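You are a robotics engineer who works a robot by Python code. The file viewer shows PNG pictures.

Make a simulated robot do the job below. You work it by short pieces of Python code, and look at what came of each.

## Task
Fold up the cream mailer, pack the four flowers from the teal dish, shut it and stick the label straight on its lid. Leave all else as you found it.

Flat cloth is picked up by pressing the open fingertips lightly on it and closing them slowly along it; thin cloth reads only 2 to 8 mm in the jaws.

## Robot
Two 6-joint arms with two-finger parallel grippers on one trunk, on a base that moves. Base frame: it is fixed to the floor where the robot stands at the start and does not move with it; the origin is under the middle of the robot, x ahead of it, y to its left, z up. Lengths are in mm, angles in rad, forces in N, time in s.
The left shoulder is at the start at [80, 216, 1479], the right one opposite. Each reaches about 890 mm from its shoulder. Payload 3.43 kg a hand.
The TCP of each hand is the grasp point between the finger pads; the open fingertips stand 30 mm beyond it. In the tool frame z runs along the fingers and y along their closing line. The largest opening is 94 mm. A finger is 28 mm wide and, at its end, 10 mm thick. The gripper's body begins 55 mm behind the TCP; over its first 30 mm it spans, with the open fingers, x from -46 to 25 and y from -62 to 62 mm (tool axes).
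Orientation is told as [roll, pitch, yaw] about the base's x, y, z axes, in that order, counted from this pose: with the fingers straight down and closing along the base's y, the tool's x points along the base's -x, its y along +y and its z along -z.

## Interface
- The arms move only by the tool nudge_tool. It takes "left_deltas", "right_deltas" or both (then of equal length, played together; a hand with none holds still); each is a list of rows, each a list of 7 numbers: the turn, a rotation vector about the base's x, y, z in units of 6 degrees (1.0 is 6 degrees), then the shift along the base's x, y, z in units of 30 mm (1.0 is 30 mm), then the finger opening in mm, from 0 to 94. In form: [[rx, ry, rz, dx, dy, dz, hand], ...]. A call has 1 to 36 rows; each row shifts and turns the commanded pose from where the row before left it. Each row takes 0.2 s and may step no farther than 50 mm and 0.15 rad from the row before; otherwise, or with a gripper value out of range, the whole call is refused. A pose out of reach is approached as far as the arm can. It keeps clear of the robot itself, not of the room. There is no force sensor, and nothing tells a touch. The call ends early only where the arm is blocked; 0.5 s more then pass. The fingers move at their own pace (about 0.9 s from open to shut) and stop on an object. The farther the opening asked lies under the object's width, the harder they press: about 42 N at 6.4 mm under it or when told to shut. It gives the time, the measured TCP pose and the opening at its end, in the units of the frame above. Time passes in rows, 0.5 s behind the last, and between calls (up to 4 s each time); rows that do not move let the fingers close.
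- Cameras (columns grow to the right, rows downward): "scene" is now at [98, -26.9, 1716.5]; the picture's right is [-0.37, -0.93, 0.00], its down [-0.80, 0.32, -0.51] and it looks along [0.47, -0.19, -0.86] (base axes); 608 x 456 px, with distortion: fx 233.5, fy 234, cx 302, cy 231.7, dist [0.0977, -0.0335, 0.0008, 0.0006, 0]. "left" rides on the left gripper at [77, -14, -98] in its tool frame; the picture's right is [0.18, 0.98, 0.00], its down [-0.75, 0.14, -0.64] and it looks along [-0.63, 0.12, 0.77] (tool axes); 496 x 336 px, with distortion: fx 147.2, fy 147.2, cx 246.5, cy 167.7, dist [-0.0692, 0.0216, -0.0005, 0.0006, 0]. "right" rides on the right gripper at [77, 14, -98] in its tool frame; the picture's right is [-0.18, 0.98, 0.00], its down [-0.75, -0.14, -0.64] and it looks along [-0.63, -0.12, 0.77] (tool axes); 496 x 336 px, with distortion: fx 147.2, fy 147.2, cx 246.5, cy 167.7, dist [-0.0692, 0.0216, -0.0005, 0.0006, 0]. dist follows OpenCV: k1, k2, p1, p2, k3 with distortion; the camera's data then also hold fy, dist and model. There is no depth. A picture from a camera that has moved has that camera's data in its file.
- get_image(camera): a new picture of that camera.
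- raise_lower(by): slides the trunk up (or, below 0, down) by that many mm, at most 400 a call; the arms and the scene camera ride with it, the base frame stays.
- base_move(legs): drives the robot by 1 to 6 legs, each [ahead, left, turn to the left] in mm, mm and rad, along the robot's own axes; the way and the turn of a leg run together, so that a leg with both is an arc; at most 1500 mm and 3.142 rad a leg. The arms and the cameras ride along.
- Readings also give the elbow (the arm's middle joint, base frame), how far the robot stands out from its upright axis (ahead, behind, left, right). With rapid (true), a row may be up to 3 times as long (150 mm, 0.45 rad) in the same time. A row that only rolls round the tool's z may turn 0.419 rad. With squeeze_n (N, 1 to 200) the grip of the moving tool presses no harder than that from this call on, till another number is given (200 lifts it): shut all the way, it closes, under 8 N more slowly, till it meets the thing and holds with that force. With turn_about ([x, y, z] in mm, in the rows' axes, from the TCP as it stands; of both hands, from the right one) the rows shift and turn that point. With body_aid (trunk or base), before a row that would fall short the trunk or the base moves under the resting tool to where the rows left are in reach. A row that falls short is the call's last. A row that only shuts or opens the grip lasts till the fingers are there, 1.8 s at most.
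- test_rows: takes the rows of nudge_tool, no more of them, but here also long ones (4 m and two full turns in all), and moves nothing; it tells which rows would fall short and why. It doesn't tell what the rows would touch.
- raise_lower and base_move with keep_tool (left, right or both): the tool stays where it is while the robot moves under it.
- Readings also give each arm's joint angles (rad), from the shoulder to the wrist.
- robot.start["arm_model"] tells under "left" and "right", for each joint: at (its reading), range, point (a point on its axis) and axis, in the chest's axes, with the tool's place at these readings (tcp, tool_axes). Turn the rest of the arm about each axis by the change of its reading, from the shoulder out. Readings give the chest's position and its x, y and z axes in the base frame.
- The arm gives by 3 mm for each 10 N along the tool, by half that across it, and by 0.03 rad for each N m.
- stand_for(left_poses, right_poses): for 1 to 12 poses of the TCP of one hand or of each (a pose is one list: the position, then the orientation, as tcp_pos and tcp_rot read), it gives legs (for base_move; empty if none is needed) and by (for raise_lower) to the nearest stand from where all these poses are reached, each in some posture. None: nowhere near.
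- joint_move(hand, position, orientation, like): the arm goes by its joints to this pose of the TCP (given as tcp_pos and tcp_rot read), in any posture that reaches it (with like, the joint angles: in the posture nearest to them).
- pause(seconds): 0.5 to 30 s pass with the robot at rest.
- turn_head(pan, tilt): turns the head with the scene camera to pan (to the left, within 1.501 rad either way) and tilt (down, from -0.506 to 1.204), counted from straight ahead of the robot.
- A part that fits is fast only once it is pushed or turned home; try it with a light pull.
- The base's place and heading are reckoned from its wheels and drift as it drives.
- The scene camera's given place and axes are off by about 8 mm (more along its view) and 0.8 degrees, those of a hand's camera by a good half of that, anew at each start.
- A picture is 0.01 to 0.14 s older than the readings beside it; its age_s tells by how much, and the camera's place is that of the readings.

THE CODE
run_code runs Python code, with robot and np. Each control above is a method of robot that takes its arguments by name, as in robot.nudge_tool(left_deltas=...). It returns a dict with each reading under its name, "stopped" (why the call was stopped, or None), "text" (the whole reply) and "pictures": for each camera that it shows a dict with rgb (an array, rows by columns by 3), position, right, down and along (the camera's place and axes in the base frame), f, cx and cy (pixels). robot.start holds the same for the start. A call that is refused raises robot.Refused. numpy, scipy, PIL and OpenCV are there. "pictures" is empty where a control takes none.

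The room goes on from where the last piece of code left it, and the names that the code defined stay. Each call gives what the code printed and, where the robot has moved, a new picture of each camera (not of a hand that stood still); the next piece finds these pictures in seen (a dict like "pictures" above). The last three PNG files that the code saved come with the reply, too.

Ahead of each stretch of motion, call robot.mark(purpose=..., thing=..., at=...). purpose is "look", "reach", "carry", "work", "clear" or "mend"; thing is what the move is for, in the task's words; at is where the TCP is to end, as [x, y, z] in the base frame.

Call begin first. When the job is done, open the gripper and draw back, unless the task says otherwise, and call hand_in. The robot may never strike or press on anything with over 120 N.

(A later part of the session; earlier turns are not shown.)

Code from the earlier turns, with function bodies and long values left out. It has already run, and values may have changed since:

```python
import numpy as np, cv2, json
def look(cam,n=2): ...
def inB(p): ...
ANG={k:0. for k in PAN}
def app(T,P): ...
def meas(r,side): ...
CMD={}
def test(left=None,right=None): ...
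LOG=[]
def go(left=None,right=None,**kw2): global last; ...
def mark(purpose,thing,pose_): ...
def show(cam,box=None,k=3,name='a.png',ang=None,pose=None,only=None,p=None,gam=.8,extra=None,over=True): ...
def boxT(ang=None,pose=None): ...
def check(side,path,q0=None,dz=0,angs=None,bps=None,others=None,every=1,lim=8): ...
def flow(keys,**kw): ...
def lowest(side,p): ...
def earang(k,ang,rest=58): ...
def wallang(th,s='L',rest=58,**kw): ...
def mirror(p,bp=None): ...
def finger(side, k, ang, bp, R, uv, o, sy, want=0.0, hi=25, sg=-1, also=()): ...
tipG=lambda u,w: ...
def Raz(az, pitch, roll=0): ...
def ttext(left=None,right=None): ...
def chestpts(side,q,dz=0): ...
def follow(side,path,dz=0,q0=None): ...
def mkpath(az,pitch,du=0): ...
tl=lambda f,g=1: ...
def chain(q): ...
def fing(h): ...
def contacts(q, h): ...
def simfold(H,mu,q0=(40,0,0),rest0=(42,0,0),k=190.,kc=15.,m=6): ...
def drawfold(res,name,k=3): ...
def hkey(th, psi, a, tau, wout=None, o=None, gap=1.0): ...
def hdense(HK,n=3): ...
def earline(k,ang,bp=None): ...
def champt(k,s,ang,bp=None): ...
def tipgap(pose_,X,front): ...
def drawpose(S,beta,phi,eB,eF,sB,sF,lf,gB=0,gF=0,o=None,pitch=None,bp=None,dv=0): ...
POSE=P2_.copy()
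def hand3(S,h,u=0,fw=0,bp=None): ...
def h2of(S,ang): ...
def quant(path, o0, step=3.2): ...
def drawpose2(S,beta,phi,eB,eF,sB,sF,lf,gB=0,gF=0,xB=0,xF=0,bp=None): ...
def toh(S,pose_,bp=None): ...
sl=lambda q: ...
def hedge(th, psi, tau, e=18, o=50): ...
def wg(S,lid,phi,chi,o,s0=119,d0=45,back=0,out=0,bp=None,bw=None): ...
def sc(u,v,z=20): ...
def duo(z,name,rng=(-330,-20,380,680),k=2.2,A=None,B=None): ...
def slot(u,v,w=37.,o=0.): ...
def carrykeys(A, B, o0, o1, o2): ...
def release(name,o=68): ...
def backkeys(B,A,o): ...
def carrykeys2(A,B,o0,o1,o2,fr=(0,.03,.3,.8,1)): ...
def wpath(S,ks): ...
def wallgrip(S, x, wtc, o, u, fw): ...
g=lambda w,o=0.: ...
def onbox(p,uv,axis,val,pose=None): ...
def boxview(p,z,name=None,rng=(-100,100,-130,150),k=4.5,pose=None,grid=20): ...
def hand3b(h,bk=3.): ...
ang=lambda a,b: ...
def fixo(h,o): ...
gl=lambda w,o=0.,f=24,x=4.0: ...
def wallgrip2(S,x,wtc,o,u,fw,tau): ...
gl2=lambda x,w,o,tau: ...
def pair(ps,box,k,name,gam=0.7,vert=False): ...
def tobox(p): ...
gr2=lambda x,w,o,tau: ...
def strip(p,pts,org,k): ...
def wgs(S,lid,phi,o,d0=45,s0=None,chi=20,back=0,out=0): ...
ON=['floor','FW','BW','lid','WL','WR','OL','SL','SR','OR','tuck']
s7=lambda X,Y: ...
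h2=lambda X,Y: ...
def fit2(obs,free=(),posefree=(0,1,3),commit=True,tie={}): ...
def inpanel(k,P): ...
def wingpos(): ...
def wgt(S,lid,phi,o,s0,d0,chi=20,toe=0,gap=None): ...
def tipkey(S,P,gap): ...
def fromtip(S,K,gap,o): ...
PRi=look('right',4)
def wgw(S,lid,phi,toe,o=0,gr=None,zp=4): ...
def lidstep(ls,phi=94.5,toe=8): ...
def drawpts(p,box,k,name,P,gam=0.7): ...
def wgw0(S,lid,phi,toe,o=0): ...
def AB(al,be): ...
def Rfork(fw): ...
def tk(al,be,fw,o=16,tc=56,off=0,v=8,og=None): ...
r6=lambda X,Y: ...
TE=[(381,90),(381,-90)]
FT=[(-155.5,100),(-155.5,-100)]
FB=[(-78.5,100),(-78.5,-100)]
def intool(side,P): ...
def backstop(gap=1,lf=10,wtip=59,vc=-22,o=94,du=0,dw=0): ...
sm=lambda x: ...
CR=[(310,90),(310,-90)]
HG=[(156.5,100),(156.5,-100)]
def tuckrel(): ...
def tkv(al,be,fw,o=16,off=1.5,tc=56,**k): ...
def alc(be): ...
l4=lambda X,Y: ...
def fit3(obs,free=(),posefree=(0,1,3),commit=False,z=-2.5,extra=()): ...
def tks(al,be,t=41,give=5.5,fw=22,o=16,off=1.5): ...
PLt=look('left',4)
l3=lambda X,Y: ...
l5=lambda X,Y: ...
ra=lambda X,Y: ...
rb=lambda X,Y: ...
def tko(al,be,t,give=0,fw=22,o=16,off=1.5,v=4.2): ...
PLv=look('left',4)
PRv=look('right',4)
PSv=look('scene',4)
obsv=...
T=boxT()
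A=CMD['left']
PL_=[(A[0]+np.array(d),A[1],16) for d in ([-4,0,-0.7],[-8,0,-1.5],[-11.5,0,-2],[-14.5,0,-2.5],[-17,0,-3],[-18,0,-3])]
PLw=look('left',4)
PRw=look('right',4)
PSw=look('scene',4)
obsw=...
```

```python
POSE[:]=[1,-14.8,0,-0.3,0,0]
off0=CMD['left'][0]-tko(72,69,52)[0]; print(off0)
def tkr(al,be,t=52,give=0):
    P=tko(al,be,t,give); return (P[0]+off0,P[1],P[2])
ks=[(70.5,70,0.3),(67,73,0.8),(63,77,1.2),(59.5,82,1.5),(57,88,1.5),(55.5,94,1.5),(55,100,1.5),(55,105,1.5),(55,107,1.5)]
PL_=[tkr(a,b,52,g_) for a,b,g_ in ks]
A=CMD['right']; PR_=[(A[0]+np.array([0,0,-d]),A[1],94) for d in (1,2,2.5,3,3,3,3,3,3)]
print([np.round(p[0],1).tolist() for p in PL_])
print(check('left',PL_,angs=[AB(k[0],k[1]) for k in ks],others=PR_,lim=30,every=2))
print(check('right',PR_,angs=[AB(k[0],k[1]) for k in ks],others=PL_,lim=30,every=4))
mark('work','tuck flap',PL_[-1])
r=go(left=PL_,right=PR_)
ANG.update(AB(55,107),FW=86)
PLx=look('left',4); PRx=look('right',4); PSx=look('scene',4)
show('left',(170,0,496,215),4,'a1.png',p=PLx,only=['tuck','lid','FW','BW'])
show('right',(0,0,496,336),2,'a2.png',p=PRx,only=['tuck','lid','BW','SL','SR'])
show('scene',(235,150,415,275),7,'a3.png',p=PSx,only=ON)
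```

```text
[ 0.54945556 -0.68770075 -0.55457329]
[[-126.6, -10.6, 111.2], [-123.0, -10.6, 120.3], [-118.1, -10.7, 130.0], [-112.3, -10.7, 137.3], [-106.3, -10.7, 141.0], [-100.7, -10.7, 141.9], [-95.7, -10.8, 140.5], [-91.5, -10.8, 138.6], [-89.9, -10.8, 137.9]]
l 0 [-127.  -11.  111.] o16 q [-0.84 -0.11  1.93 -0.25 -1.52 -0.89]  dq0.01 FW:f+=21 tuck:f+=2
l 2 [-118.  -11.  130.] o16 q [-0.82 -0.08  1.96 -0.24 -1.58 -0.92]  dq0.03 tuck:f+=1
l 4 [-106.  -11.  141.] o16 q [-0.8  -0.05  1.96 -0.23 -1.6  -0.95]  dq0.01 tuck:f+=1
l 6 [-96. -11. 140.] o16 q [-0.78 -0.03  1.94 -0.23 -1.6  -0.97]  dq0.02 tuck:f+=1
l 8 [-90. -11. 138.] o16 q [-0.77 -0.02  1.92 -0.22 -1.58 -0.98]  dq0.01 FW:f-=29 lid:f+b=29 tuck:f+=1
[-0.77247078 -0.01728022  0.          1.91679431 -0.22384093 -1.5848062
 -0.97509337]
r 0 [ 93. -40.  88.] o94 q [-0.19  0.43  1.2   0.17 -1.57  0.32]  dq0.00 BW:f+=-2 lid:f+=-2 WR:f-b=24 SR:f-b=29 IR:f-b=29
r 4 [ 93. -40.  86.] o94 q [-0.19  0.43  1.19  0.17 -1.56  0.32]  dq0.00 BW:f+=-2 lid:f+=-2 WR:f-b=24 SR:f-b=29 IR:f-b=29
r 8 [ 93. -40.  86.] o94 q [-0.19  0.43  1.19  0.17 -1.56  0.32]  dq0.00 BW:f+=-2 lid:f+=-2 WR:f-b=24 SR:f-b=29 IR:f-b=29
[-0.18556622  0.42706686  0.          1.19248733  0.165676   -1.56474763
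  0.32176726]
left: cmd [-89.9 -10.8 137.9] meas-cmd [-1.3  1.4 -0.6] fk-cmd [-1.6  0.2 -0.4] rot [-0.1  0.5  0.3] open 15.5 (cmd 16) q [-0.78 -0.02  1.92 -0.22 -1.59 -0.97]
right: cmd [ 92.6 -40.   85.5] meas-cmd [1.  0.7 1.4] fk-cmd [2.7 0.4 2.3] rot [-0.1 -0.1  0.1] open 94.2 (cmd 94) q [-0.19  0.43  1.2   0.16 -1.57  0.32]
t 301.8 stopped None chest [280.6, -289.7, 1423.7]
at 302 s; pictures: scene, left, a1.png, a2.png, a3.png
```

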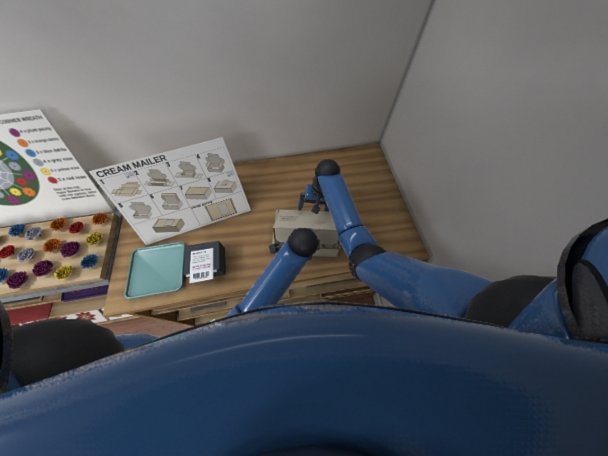

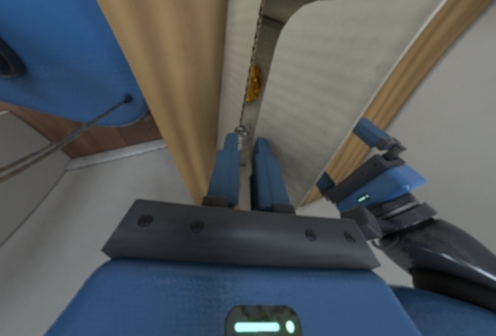

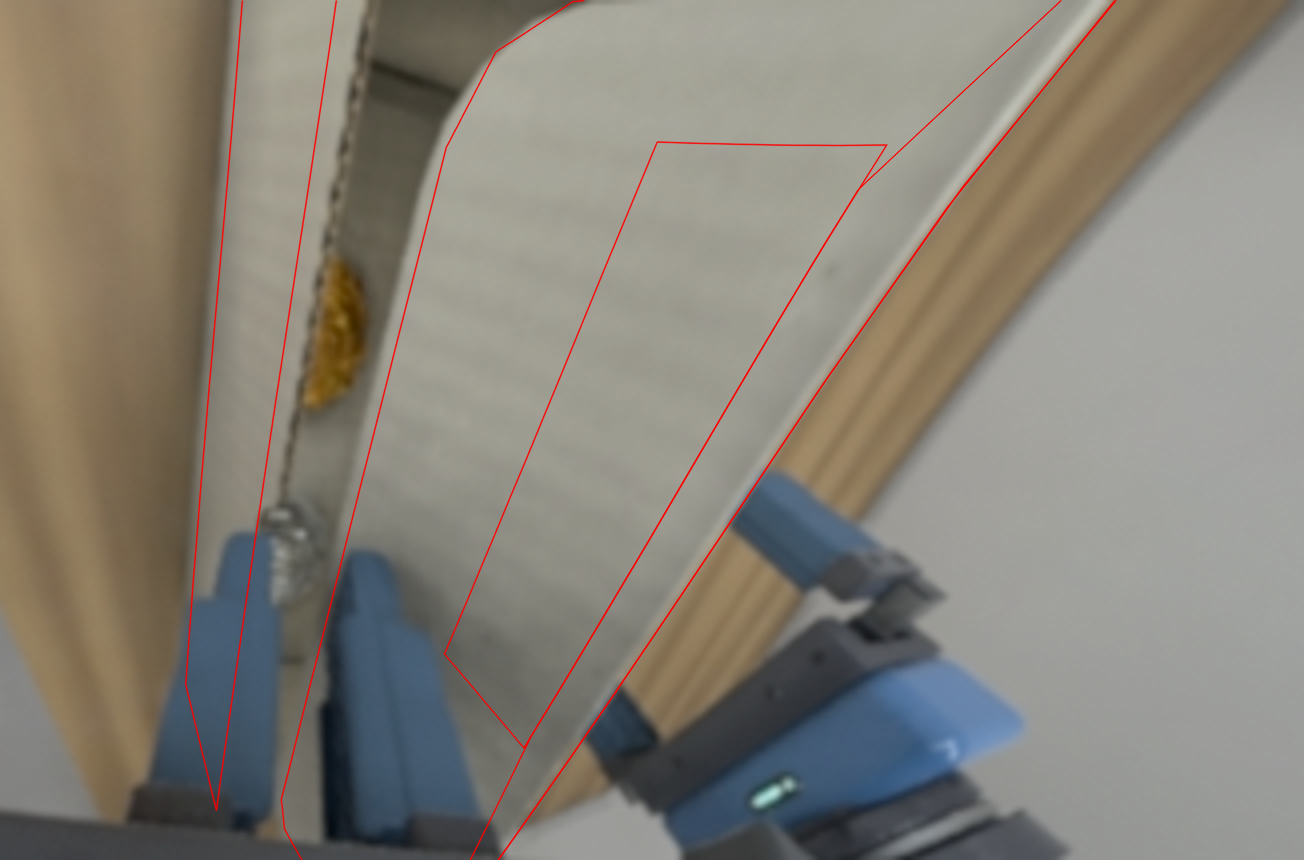

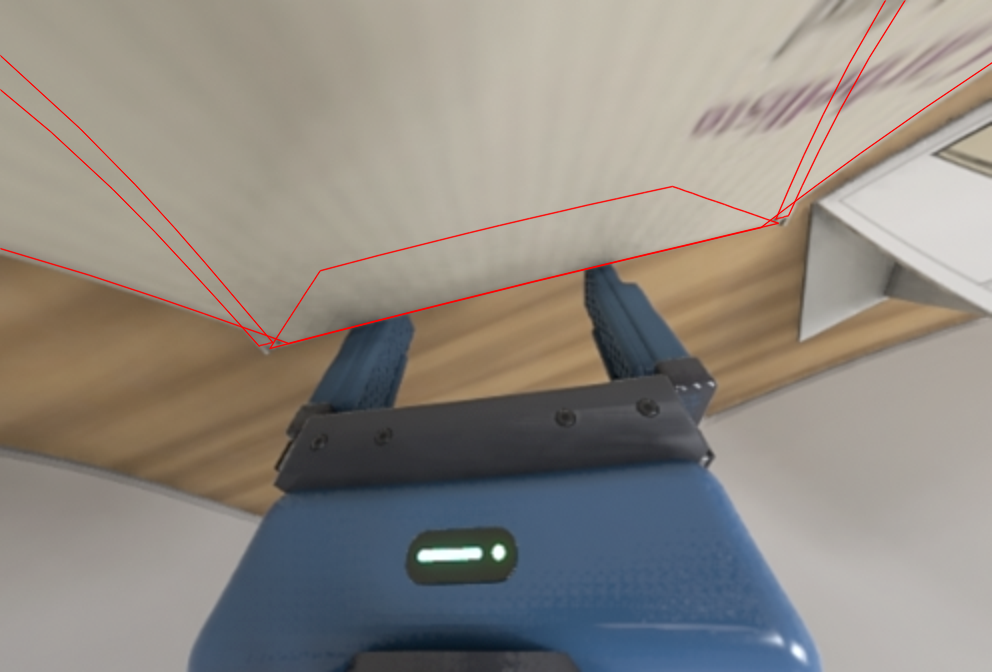

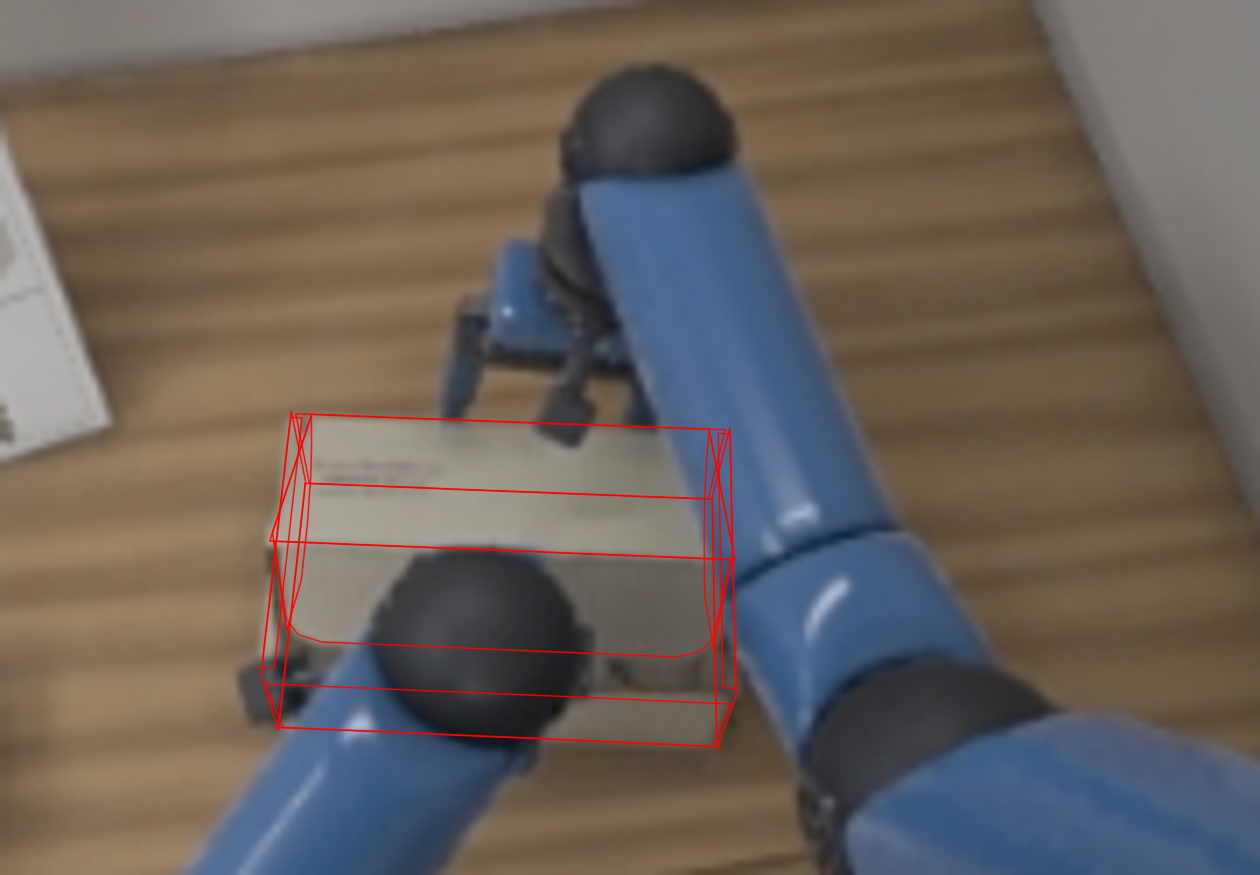

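```python
obsx=[(PLx,'tuck',TE,l4(428,175)),(PLx,'tuck',TE,l4(372,400)),(PLx,'tuck',TE,l4(343,520)),
 (PLx,'lid',CR,l4(975,165)),(PLx,'lid',CR,l4(700,560)),(PLx,'FW',FB,l4(228,50)),(PLx,'FW',FB,l4(192,520)),(PLx,'FW',FT,l4(361,50)),(PLx,'FW',FT,l4(292,450)),
 (PRx,'BW',(156.5,-120),h2(268,350)),(PRx,'BW',(156.5,120),h2(784,222)),
 (PRx,'lid',[(158,-111),(310,-111)],h2(0,252)),(PRx,'lid',[(158,111),(310,111)],h2(990,65)),
 (PSx,'tuck',TE,s7(650,657)),(PSx,'lid',CR,s7(650,558)),(PSx,'BW',HG,s7(400,416)),(PSx,'FW',FT,s7(650,692)),(PSx,'FW',FB,s7(650,744))]
ps,a,e=fit3(obsx,('lid','tuck','FW'),(0,1,3),z=-1.5,commit=True)
tuckrel(); T=boxT(); H=app(T['lid'],np.array([[156.5,0,0.]]))[0]
for n,P in (('tuck',[381,0,-2.]),('tuck',[384,0,-2.]),('FW',[-155.5,0,0.5])):
    q=app(T[n],np.array([P]))[0]-H; print(n,'r %.1f polar %.1f'%(np.hypot(q[0],q[2]),np.degrees(np.arctan2(-q[0],q[2]))))
```

```text
[ -0.4 -15.    0.   -0.1   0.    0. ] {'lid': 55.9, 'tuck': 108.3, 'FW': 92.9} [-0.2  0.1  0.2 -0.1  0.3 -0.4 -0.3 -0.1 -0.1  1.3 -0.6 -2.8 -0.1 -0.3
  0.4 -0.2  0.1 -0.2  0.6 -0.5]
alpha 55.4 beta 108.3 tip in tool [[ 0.1  7.3 46.1]]
  finger y=7.8: t 58.0 n -9.5
  finger y=17.8: t 51.9 n -1.6
  finger y=-7.8: t 67.5 n -21.7
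  backstop [127.  -70.3  -1.3]
  backstop [144.8  32.2  -0.8]
tuck r 149.5 polar 82.5
tuck r 150.0 polar 83.6
FW r 153.2 polar 90.4
at 302 s; pictures: none, as the robot has not moved
```

```python
ks=[(55.5,110),(57,113),(60,114),(63.5,114),(66.5,113),(67.5,111.5),(68,110.5)]
PL_=[tkr(a,b,52,1.5) for a,b in ks]
print([np.round(p[0],1).tolist() for p in PL_]); print(np.round(PL_[-1][0]+PL_[-1][1]@np.array([0,8,30]),1))
mark('work','tuck flap',PL_[-1])
r=go(left=PL_)
ANG.update(AB(68.3,111.5))
PLy=look('left',4); PRy=look('right',4); PSy=look('scene',4)
show('left',(170,0,496,215),4,'a1.png',p=PLy,only=['tuck','lid','FW','BW'])
show('left',(170,0,496,215),4,'a2.png',p=PLy,over=False)
show('scene',(235,150,415,275),7,'a3.png',p=PSy,over=False)
```

```text
[[-89.0, -11.4, 135.7], [-87.3, -11.4, 131.3], [-87.9, -11.4, 123.8], [-89.2, -11.4, 115.2], [-90.8, -11.4, 107.7], [-92.3, -11.4, 105.3], [-93.3, -11.4, 104.1]]
[-74.6 -11.4  79.3]
left: cmd [-93.3 -11.4 104.1] meas-cmd [-1.4  1.5  1.6] fk-cmd [-1.2  1.2  1.1] rot [-0.2  0.3  0.1] open 15.8 (cmd 16) q [-0.78 -0.05  1.85 -0.22 -1.49 -0.94]
right: cmd [ 92.6 -40.   85.5] meas-cmd [0.5 1.1 0.9] fk-cmd [2.1 0.2 1.2] rot [-0.1 -0.   0. ] open 94.2 (cmd 94) q [-0.19  0.43  1.2   0.16 -1.57  0.32]
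t 303.6 stopped None chest [280.7, -289.7, 1423.7]
at 304 s; pictures: scene, left, a1.png, a2.png, a3.png
```

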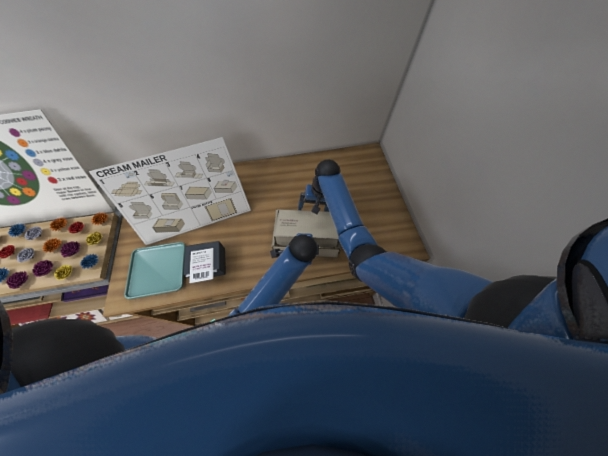

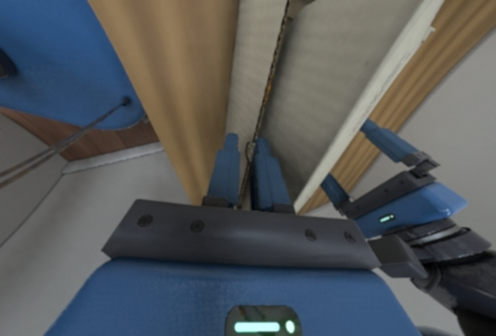

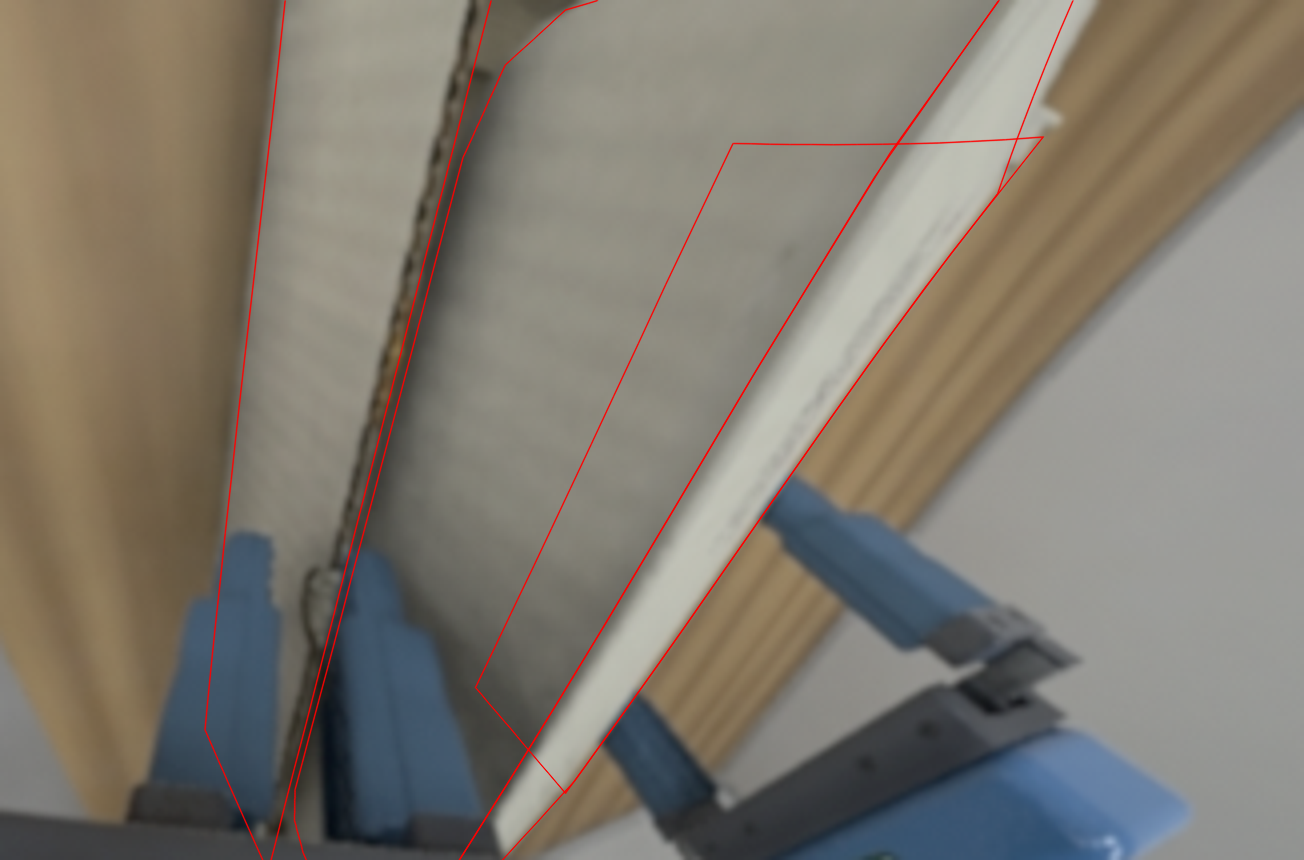

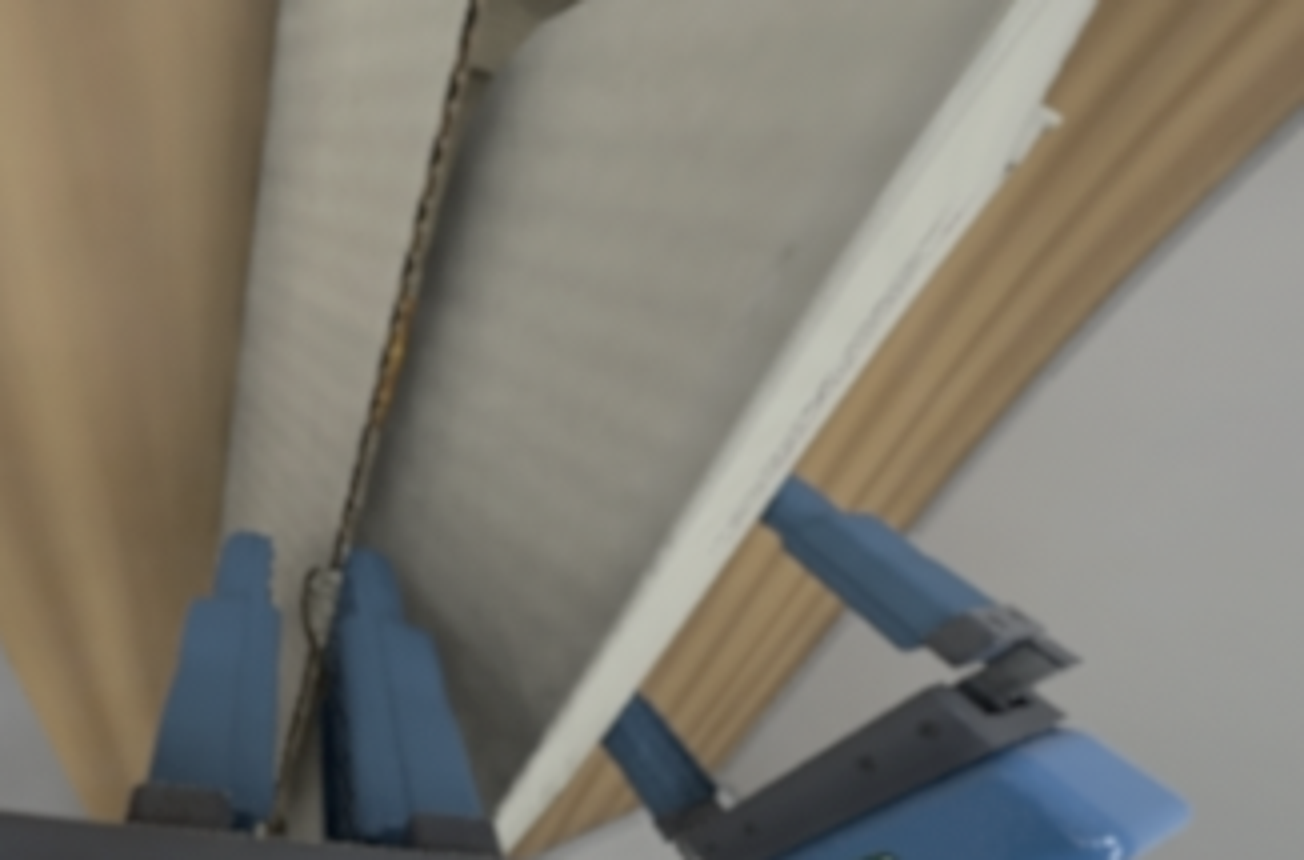

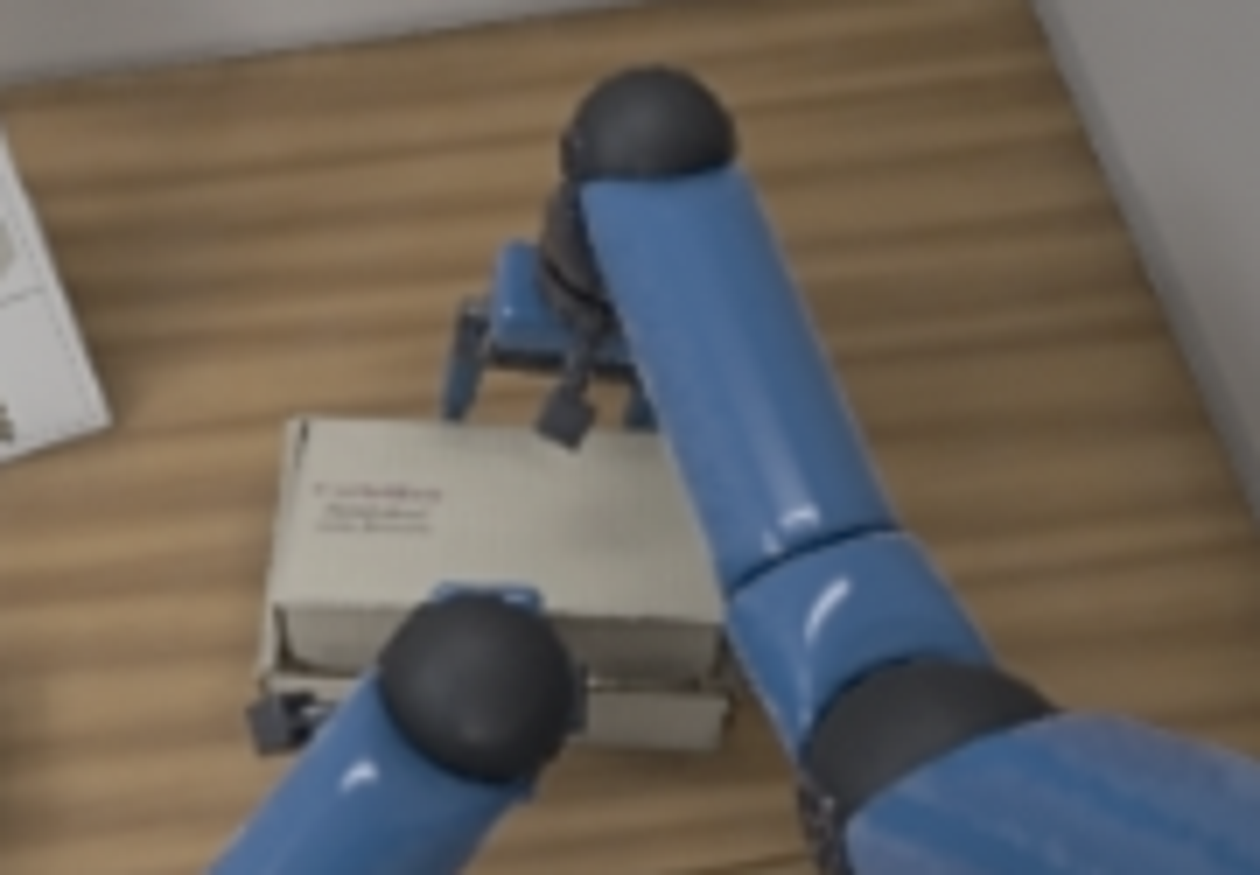

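```python
A=CMD['left']
def lidp(al,s=139,off=0,fw=22,o=16,v=2):
    T=boxT(AB(al,100))['lid']; R=Rfork(fw)
    C=app(T,np.array([[156.5+s,v,-2-off]]))[0]
    return (C-R@np.array([0,-o/2-10,30]),R,o)
pre=[(A[0]+np.array(d),A[1],16) for d in ([-4,0,1.5],[-10,0,3.5],[-16,0,7])]
K=lidp(67.5,off=9)
PL_=pre+flow([pre[-1],(A[0]+np.array([-20,0,40]),A[1],16),(A[0]+np.array([-5,0,76]),A[1],16),(K[0]+np.array([-14,0,12]),K[1],16),K],vmax=28,e0=0.6)
print([np.round(p[0]).tolist() for p in PL_])
print(check('left',PL_[2:],angs=[dict(AB(68,103),FW=88)]*(len(PL_)-2),others=[CMD['right']]*(len(PL_)-2),lim=15))
print(test(PL_,None))
```

```text
[[-97.0, -11.0, 106.0], [-103.0, -11.0, 108.0], [-109.0, -11.0, 111.0], [-112.0, -11.0, 127.0], [-113.0, -11.0, 151.0], [-105.0, -11.0, 173.0], [-86.0, -12.0, 187.0], [-63.0, -13.0, 190.0], [-45.0, -13.0, 181.0], [-40.0, -13.0, 176.0]]
l 0 [-109.  -11.  111.] o16 q [-0.81 -0.07  1.89 -0.24 -1.51 -0.92]  dq0.04 FW:f+=12 tuck:f+=11
l 1 [-112.  -11.  127.] o16 q [-0.82 -0.07  1.94 -0.24 -1.57 -0.92]  dq0.05 
l 2 [-113.  -11.  151.] o16 q [-0.82 -0.06  2.   -0.24 -1.64 -0.94]  dq0.07 
l 3 [-105.  -11.  173.] o16 q [-0.8  -0.02  2.04 -0.24 -1.7  -0.97]  dq0.06 
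l 4 [-86. -12. 187.] o16 q [-0.77  0.03  2.02 -0.23 -1.74 -1.01]  dq0.05 
l 5 [-63. -13. 190.] o16 q [-0.73  0.09  1.97 -0.22 -1.73 -1.04]  dq0.05 
l 6 [-45. -13. 181.] o16 q [-0.71  0.12  1.9  -0.21 -1.69 -1.06]  dq0.07 OTHER:f+=15
l 7 [-40. -13. 176.] o16 q [-0.7   0.12  1.87 -0.2  -1.67 -1.06]  dq0.03 lid:f-=13 OTHER:f+b=11
[-0.70044317  0.12338497  0.          1.87370512 -0.20332784 -1.66680161
 -1.05752926]
left_deltas 10 rows, max step 23.5 mm 0.0 rad
every row is in reach
None
at 304 s; pictures: scene
```

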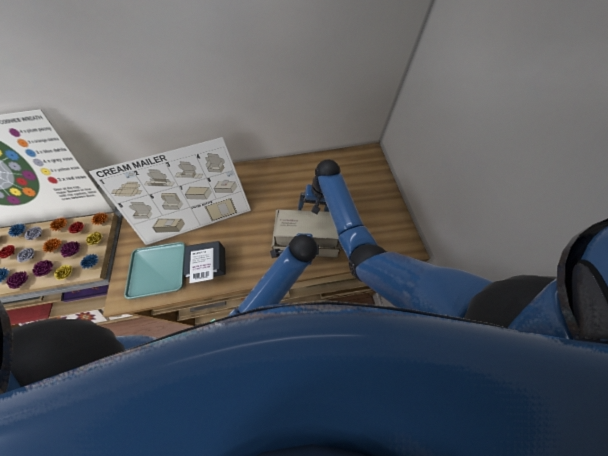

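```python
def toolpic(p,r_,side,box,k,name,o):
    m=meas(r_,side)
    L=[[m[0]+m[1]@np.array([x,y,z]) for x,y in ((14,-22),(14,-12))] for z in (30,20,10,0,-10,-20,-30,-40)]
    L+=[[m[0]+m[1]@np.array([14,y,z]) for z in (30,-45)] for y in (-o/2,o/2)]
    drawpts(p,box,k,name,L,gam=0.55)
for i,l in enumerate(LOG[-22:]): print(i+len(LOG)-22,l[1]['t'],l[1]['left_opening'],l[1]['right_opening'])
toolpic(PRi,LOG[94][1],'right',(205,125,285,205),12,'a1.png',0)
toolpic(PLt,LOG[-8][1],'left',(200,125,300,215),11,'a2.png',16)
pair([PRx],(130,120,370,215),5,'a3.png',0.55)
```

```text
90 258.9 29.8 29.7
91 262.1 8.4 10.6
92 264.0 8.4 10.5
93 265.9 18.6 18.4
94 267.6 6.5 6.0
95 269.6 10.0 9.6
96 270.8 10.4 9.5
97 273.0 10.3 9.9
98 274.7 22.6 6.3
99 279.3 22.6 6.3
100 281.1 15.8 22.1
101 285.0 15.8 94.2
102 287.0 17.4 94.1
103 289.4 16.8 94.2
104 290.8 14.9 94.2
105 292.3 16.4 94.2
106 293.5 16.3 94.2
107 296.2 15.4 94.2
108 298.1 14.0 94.2
109 299.6 15.7 94.2
110 301.8 15.5 94.2
111 303.6 15.8 94.2
at 304 s; pictures: a1.png, a2.png, a3.png
```

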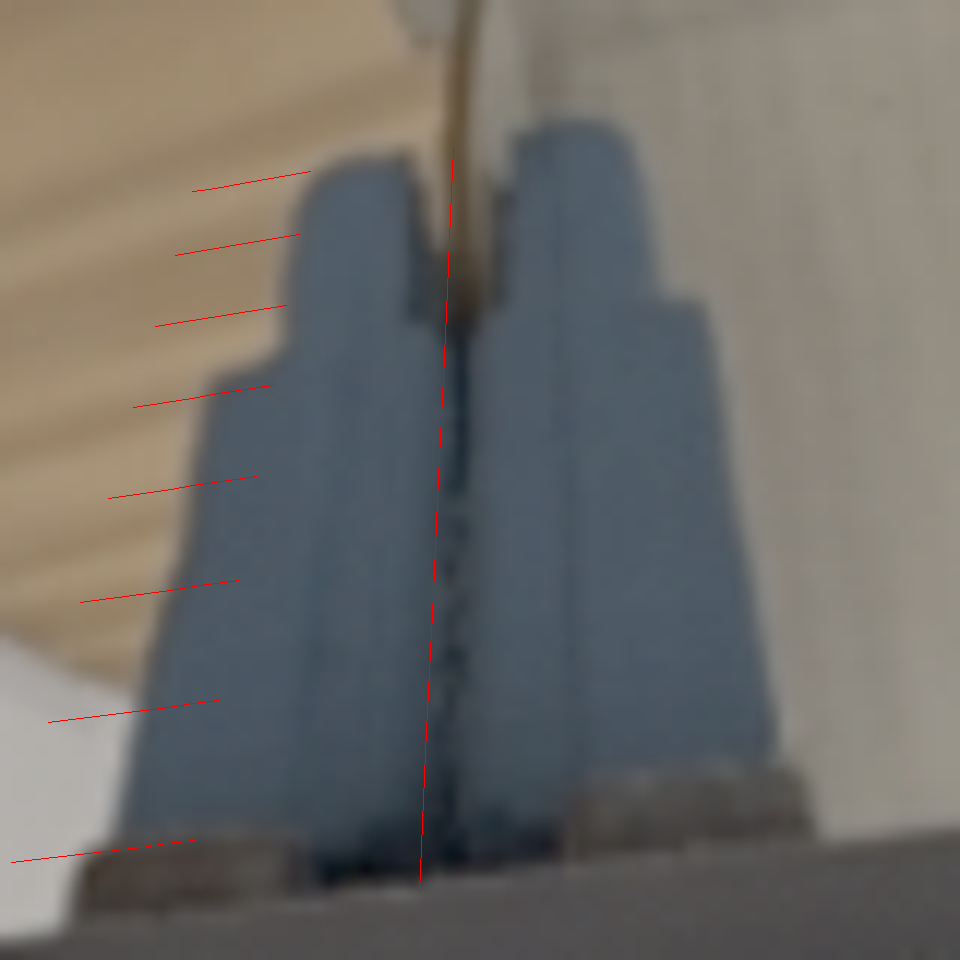

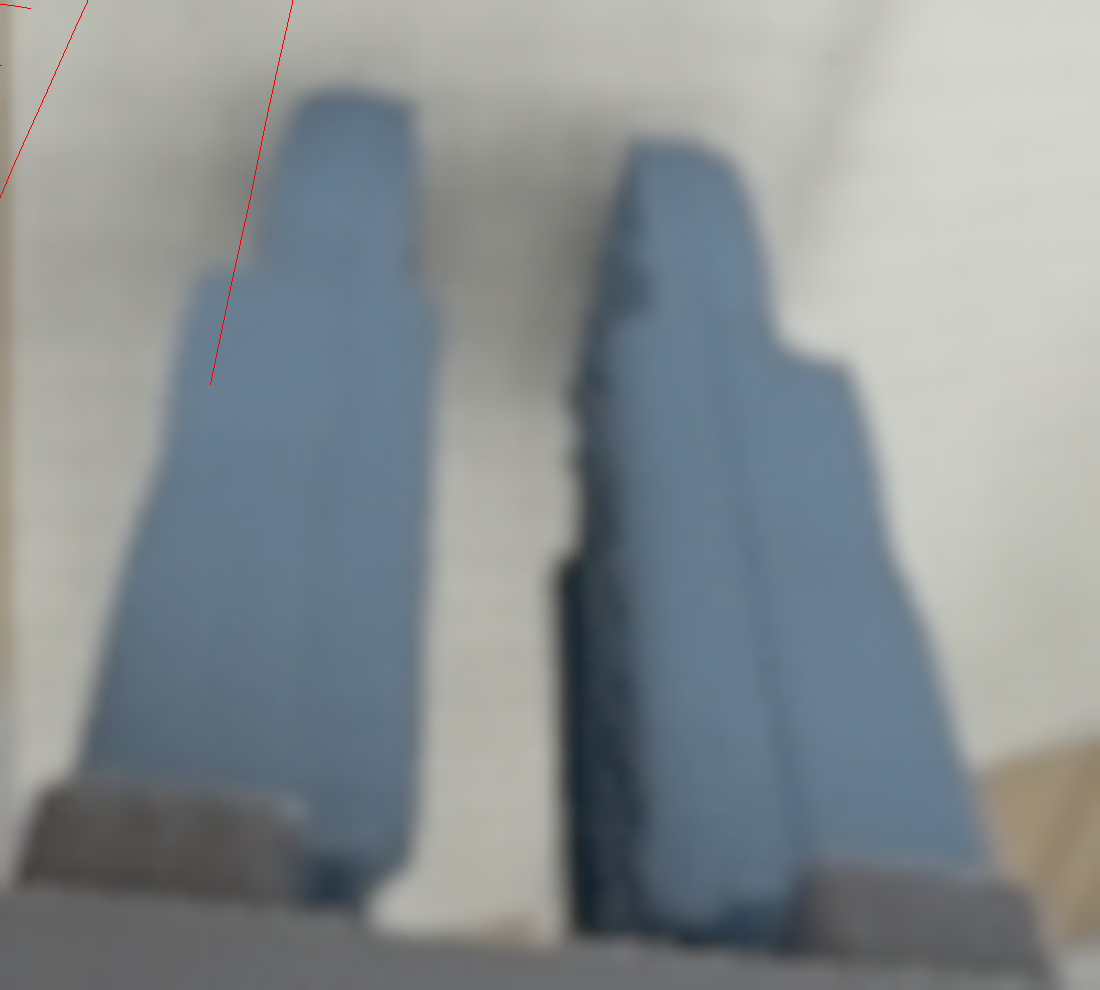

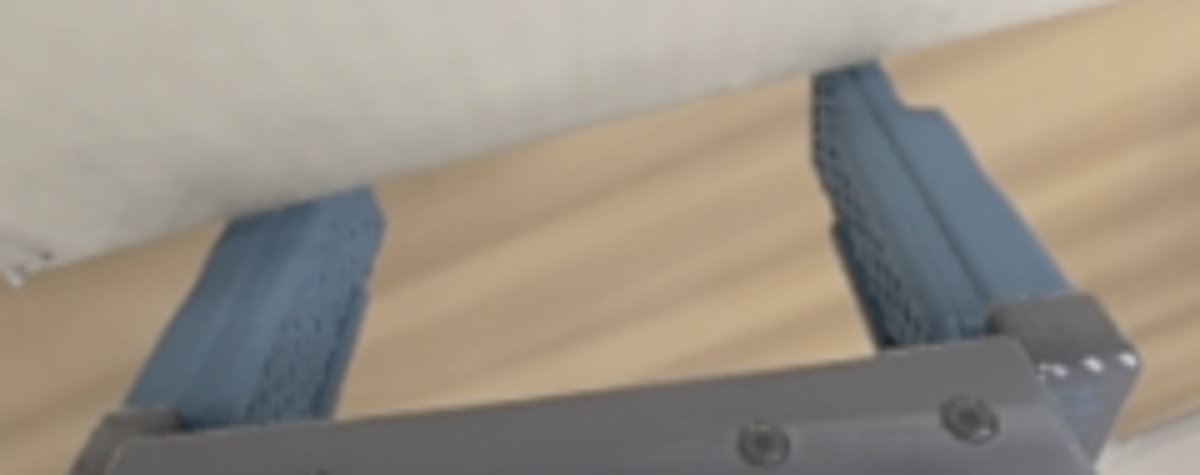

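```python
for i,l in enumerate(LOG):
    c,r_=l
    s=''
    for side in ('left','right'):
        if c[side][2]<9: s+=' %s cmd %.1f read %.1f at %s'%(side,c[side][2],r_[side+'_opening'],np.round(c[side][0]))
    if s: print(i,r_['t'],s)
print({k:v for k,v in robot.start.items() if 'open' in k})
for n in ('PL1','PL5','PS9','PL3','PL2','PL6','PL7','PL8'):
    print(n,np.round(inB(globals()[n])['position']),np.round(inB(globals()[n])['along'],2))
```

```text
15 56.6  left cmd 0.0 read 7.0 at [-157.    2.  147.]
16 59.2  left cmd 0.0 read 7.3 at [-157.    2.  147.]
20 70.3  right cmd 0.0 read 6.2 at [  10. -164.  166.]
21 74.7  left cmd 6.0 read 6.8 at [-185.  167.   86.] right cmd 0.0 read 6.2 at [ -87. -161.  116.]
22 78.2  left cmd 6.0 read 6.8 at [-185.  167.   86.]
23 82.3  left cmd 6.0 read 6.8 at [-170.  168.   44.]
24 83.0  left cmd 6.0 read 6.8 at [-170.  168.   44.] right cmd 0.0 read 7.2 at [-145.  -58.   48.]
25 85.1  left cmd 6.0 read 6.8 at [-80. 112.  67.] right cmd 0.0 read 7.1 at [-145.  -58.   48.]
26 86.9  left cmd 6.0 read 6.8 at [ 69. 202.  88.] right cmd 0.0 read 7.1 at [-155.  -66.   48.]
27 90.3  left cmd 6.0 read 6.9 at [-19.  99.  70.] right cmd 0.0 read 7.1 at [-155.  -66.   48.]
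28 93.3  left cmd 6.0 read 6.8 at [-175.  166.   33.] right cmd 0.0 read 7.1 at [-151.  -70.   64.]
29 95.8  left cmd 6.0 read 6.9 at [-126.  127.   79.] right cmd 0.0 read 7.2 at [-155.  -66.   48.]
30 98.9  right cmd 0.0 read 7.1 at [-155.  -66.   48.]
31 101.5  left cmd 0.0 read 6.9 at [-153.   47.   48.]
32 103.4  left cmd 0.0 read 6.9 at [-153.   47.   48.]
33 105.5  left cmd 0.0 read 6.9 at [-153.   47.   48.] right cmd 6.0 read 6.9 at [  82. -224.   41.]
34 107.8  left cmd 0.0 read 6.9 at [-153.   47.   48.] right cmd 6.0 read 6.9 at [ -28. -139.   70.]
35 111.2  left cmd 0.0 read 6.9 at [-103.   52.   60.] right cmd 6.0 read 6.9 at [-138. -195.   33.]
36 113.8  left cmd 0.0 read 7.0 at [-105.   47.   48.] right cmd 6.0 read 7.1 at [ -87. -165.   79.]
37 116.2  right cmd 6.0 read 7.0 at [-140. -205.  129.]
43 132.8  left cmd 0.0 read 18.2 at [ -3. 102.  56.]
44 134.8  left cmd 0.0 read 12.6 at [ -3. 103.  37.]
45 135.7  left cmd 0.0 read 13.4 at [ -3. 103.  32.]
47 140.2  left cmd 0.0 read 13.0 at [ -3. 103.  34.]
48 143.0  left cmd 0.0 read 13.0 at [ -3. 103.  34.]
49 144.9  left cmd 0.0 read 13.0 at [ -3. 103.  34.]
50 146.9  left cmd 0.0 read 13.0 at [ -3. 103.  34.]
51 149.9  left cmd 0.0 read 13.0 at [ -3. 103.  34.] right cmd 0.0 read 12.8 at [ -10. -139.   37.]
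52 150.6  left cmd 0.0 read 13.0 at [ -3. 103.  34.] right cmd 0.0 read 13.6 at [ -10. -139.   33.]
53 151.9  left cmd 0.0 read 13.0 at [ -3. 103.  34.]
55 159.9  left cmd 0.0 read 51.5 at [-176.  498.   38.]
56 163.9  left cmd 0.0 read 51.5 at [-35. -60.  37.]
58 170.1  left cmd 0.0 read 52.7 at [-106.  508.   38.]
59 174.3  left cmd 0.0 read 6.7 at [ 23. -61.  38.]
61 180.6  left cmd 0.0 read 53.7 at [-190.  501.   34.]
62 181.8  left cmd 0.0 read 53.6 at [-190.  501.   64.]
63 186.0  left cmd 0.0 read 53.6 at [ 23. -61.  34.]
65 193.5  left cmd 0.0 read 47.5 at [-140.  584.   36.]
66 197.9  left cmd 0.0 read 47.5 at [25. 23. 35.]
68 207.2  left cmd 0.0 read 48.9 at [-204.  585.   36.]
69 211.6  left cmd 0.0 read 48.9 at [-33.  24.  35.]
72 218.2  left cmd 0.0 read 18.9 at [ 82. 135. 193.] right cmd 0.0 read 20.7 at [  72. -176.  193.]
73 222.4  left cmd 0.0 read 6.5 at [ 29.  89. 191.] right cmd 0.0 read 6.3 at [  24. -127.  191.]
74 224.5  left cmd 0.0 read 8.1 at [-20.  89. 153.] right cmd 0.0 read 6.3 at [ -25. -125.  153.]
75 227.6  left cmd 0.0 read 7.0 at [ 45. 123. 192.] right cmd 0.0 read 6.3 at [  38. -162.  192.]
76 231.1  left cmd 0.0 read 6.7 at [ 45. 123. 192.]
77 233.5  left cmd 0.0 read 6.7 at [ 45. 123. 192.] right cmd 0.0 read 13.7 at [ -18. -140.   35.]
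78 235.0  left cmd 0.0 read 6.7 at [ 45. 123. 192.]
79 236.5  left cmd 0.0 read 6.7 at [ 45. 123. 192.] right cmd 0.0 read 13.4 at [ -18. -140.   29.]
80 239.9  right cmd 0.0 read 13.3 at [ -20. -140.   36.]
81 242.3  right cmd 0.0 read 13.3 at [ -20. -140.   36.]
82 244.1  right cmd 0.0 read 13.3 at [ -20. -140.   36.]
83 245.1  right cmd 0.0 read 13.3 at [ -20. -140.   36.]
84 247.6  left cmd 0.0 read 12.9 at [-17. 103.  41.] right cmd 0.0 read 13.3 at [ -20. -140.   36.]
85 249.7  right cmd 0.0 read 13.3 at [ -20. -140.   36.]
86 250.9  left cmd 0.0 read 15.1 at [-18. 104.  37.] right cmd 0.0 read 13.3 at [ -20. -140.   36.]
87 252.4  left cmd 0.0 read 16.8 at [-18. 104.  25.] right cmd 0.0 read 13.3 at [ -20. -140.   36.]
88 254.5  left cmd 0.0 read 16.8 at [-18. 104.  25.] right cmd 0.0 read 17.0 at [ -19. -141.   25.]
94 267.6  left cmd 0.0 read 6.5 at [ 13.  91. 173.] right cmd 0.0 read 6.0 at [  12. -125.  173.]
95 269.6  left cmd 0.0 read 10.0 at [-12.  91. 150.] right cmd 0.0 read 9.6 at [ -14. -124.  150.]
96 270.8  left cmd 0.0 read 10.4 at [-21.  90. 137.] right cmd 0.0 read 9.5 at [ -23. -123.  137.]
97 273.0  left cmd 0.0 read 10.3 at [-32.  90. 114.] right cmd 0.0 read 9.9 at [ -34. -123.  114.]
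98 274.7  right cmd 0.0 read 6.3 at [ -36. -124.  106.]
99 279.3  right cmd 0.0 read 6.3 at [ -36. -124.  106.]
{'left_opening': 94.0, 'right_opening': 94.1}
PL1 [-251.  477.  199.] [ 0.62  0.15 -0.77]
PL5 [-266.  482.  170.] [ 0.62  0.17 -0.77]
PS9 [-401.  -23.  861.] [ 0.44  0.03 -0.9 ]
PL3 [-173.  479.  127.] [ 0.59  0.25 -0.77]
PL2 [-247.  479.  126.] [ 0.62  0.15 -0.77]
PL6 [-263.  481.  122.] [ 0.61  0.18 -0.77]
PL7 [-190.  638.  123.] [ 0.44 -0.47 -0.77]
PL8 [-233.  654.  123.] [ 0.25 -0.59 -0.77]
at 304 s; pictures: none, as the robot has not moved
```

```python
A=CMD['right']
KR=(np.array([150,-70,150.]),A[1],50)
PRr_=[A]*2+quant(flow([A,(A[0]+np.array([25,-3,12]),A[1],94),KR],vmax=25,n=6),94)
PRr_+= [PRr_[-1]]*(len(PL_)-len(PRr_))
print(check('left',PL_[2:],angs=[dict(AB(68,103),FW=88)]*(len(PL_)-2),others=PRr_[2:],lim=25,every=2))
print(test(PL_,PRr_))
mark('reach','mailer lid',PL_[-1])
r=go(left=PL_,right=PRr_)
ANG.update(AB(68,100),FW=86)
PLz=look('left',4); PRz=look('right',4); PSz=look('scene',4)
show('left',(120,0,446,215),4,'a1.png',p=PLz,only=['tuck','lid','FW'])
show('right',(0,0,496,336),2,'a2.png',p=PRz,only=['tuck','lid','BW','SL','SR'])
show('scene',(235,150,415,275),7,'a3.png',p=PSz,over=False)
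```

```text
l 0 [-109.  -11.  111.] o16 q [-0.81 -0.07  1.89 -0.24 -1.51 -0.92]  dq0.04 FW:f+=12 tuck:f+=11
l 2 [-113.  -11.  151.] o16 q [-0.82 -0.06  2.   -0.24 -1.64 -0.94]  dq0.07 lid:f+=23 tuck:f+=21
l 4 [-86. -12. 187.] o16 q [-0.77  0.03  2.02 -0.23 -1.74 -1.01]  dq0.05 
l 6 [-45. -13. 181.] o16 q [-0.71  0.12  1.9  -0.21 -1.69 -1.06]  dq0.07 lid:f-=16 tuck:f-=18
l 7 [-40. -13. 176.] o16 q [-0.7   0.12  1.87 -0.2  -1.67 -1.06]  dq0.03 lid:f-=13 tuck:f-=20
[-0.70044317  0.12338497  0.          1.87370512 -0.20332784 -1.66680161
 -1.05752926]
left_deltas 10 rows, max step 23.5 mm 0.0 rad
right_deltas 10 rows, max step 20.9 mm 0.0 rad
every row is in reach
None
left: cmd [-40.  -13.  175.9] meas-cmd [-0.5  3.  -0.6] fk-cmd [-1.8  2.  -0.7] rot [-0.1  0.3  0. ] open 16.1 (cmd 16) q [-0.7   0.11  1.89 -0.2  -1.67 -1.06]
right: cmd [150. -70. 150.] meas-cmd [ 1.2  1.7 -0.2] fk-cmd [0.8 1.7 0. ] rot [0.1 0.2 0.3] open 65.8 (cmd 50) q [-0.1   0.58  1.14  0.17 -1.68  0.26]
t 306.1 stopped None chest [280.8, -289.7, 1423.7]
at 306 s; pictures: scene, right, left, a1.png, a2.png, a3.png
```

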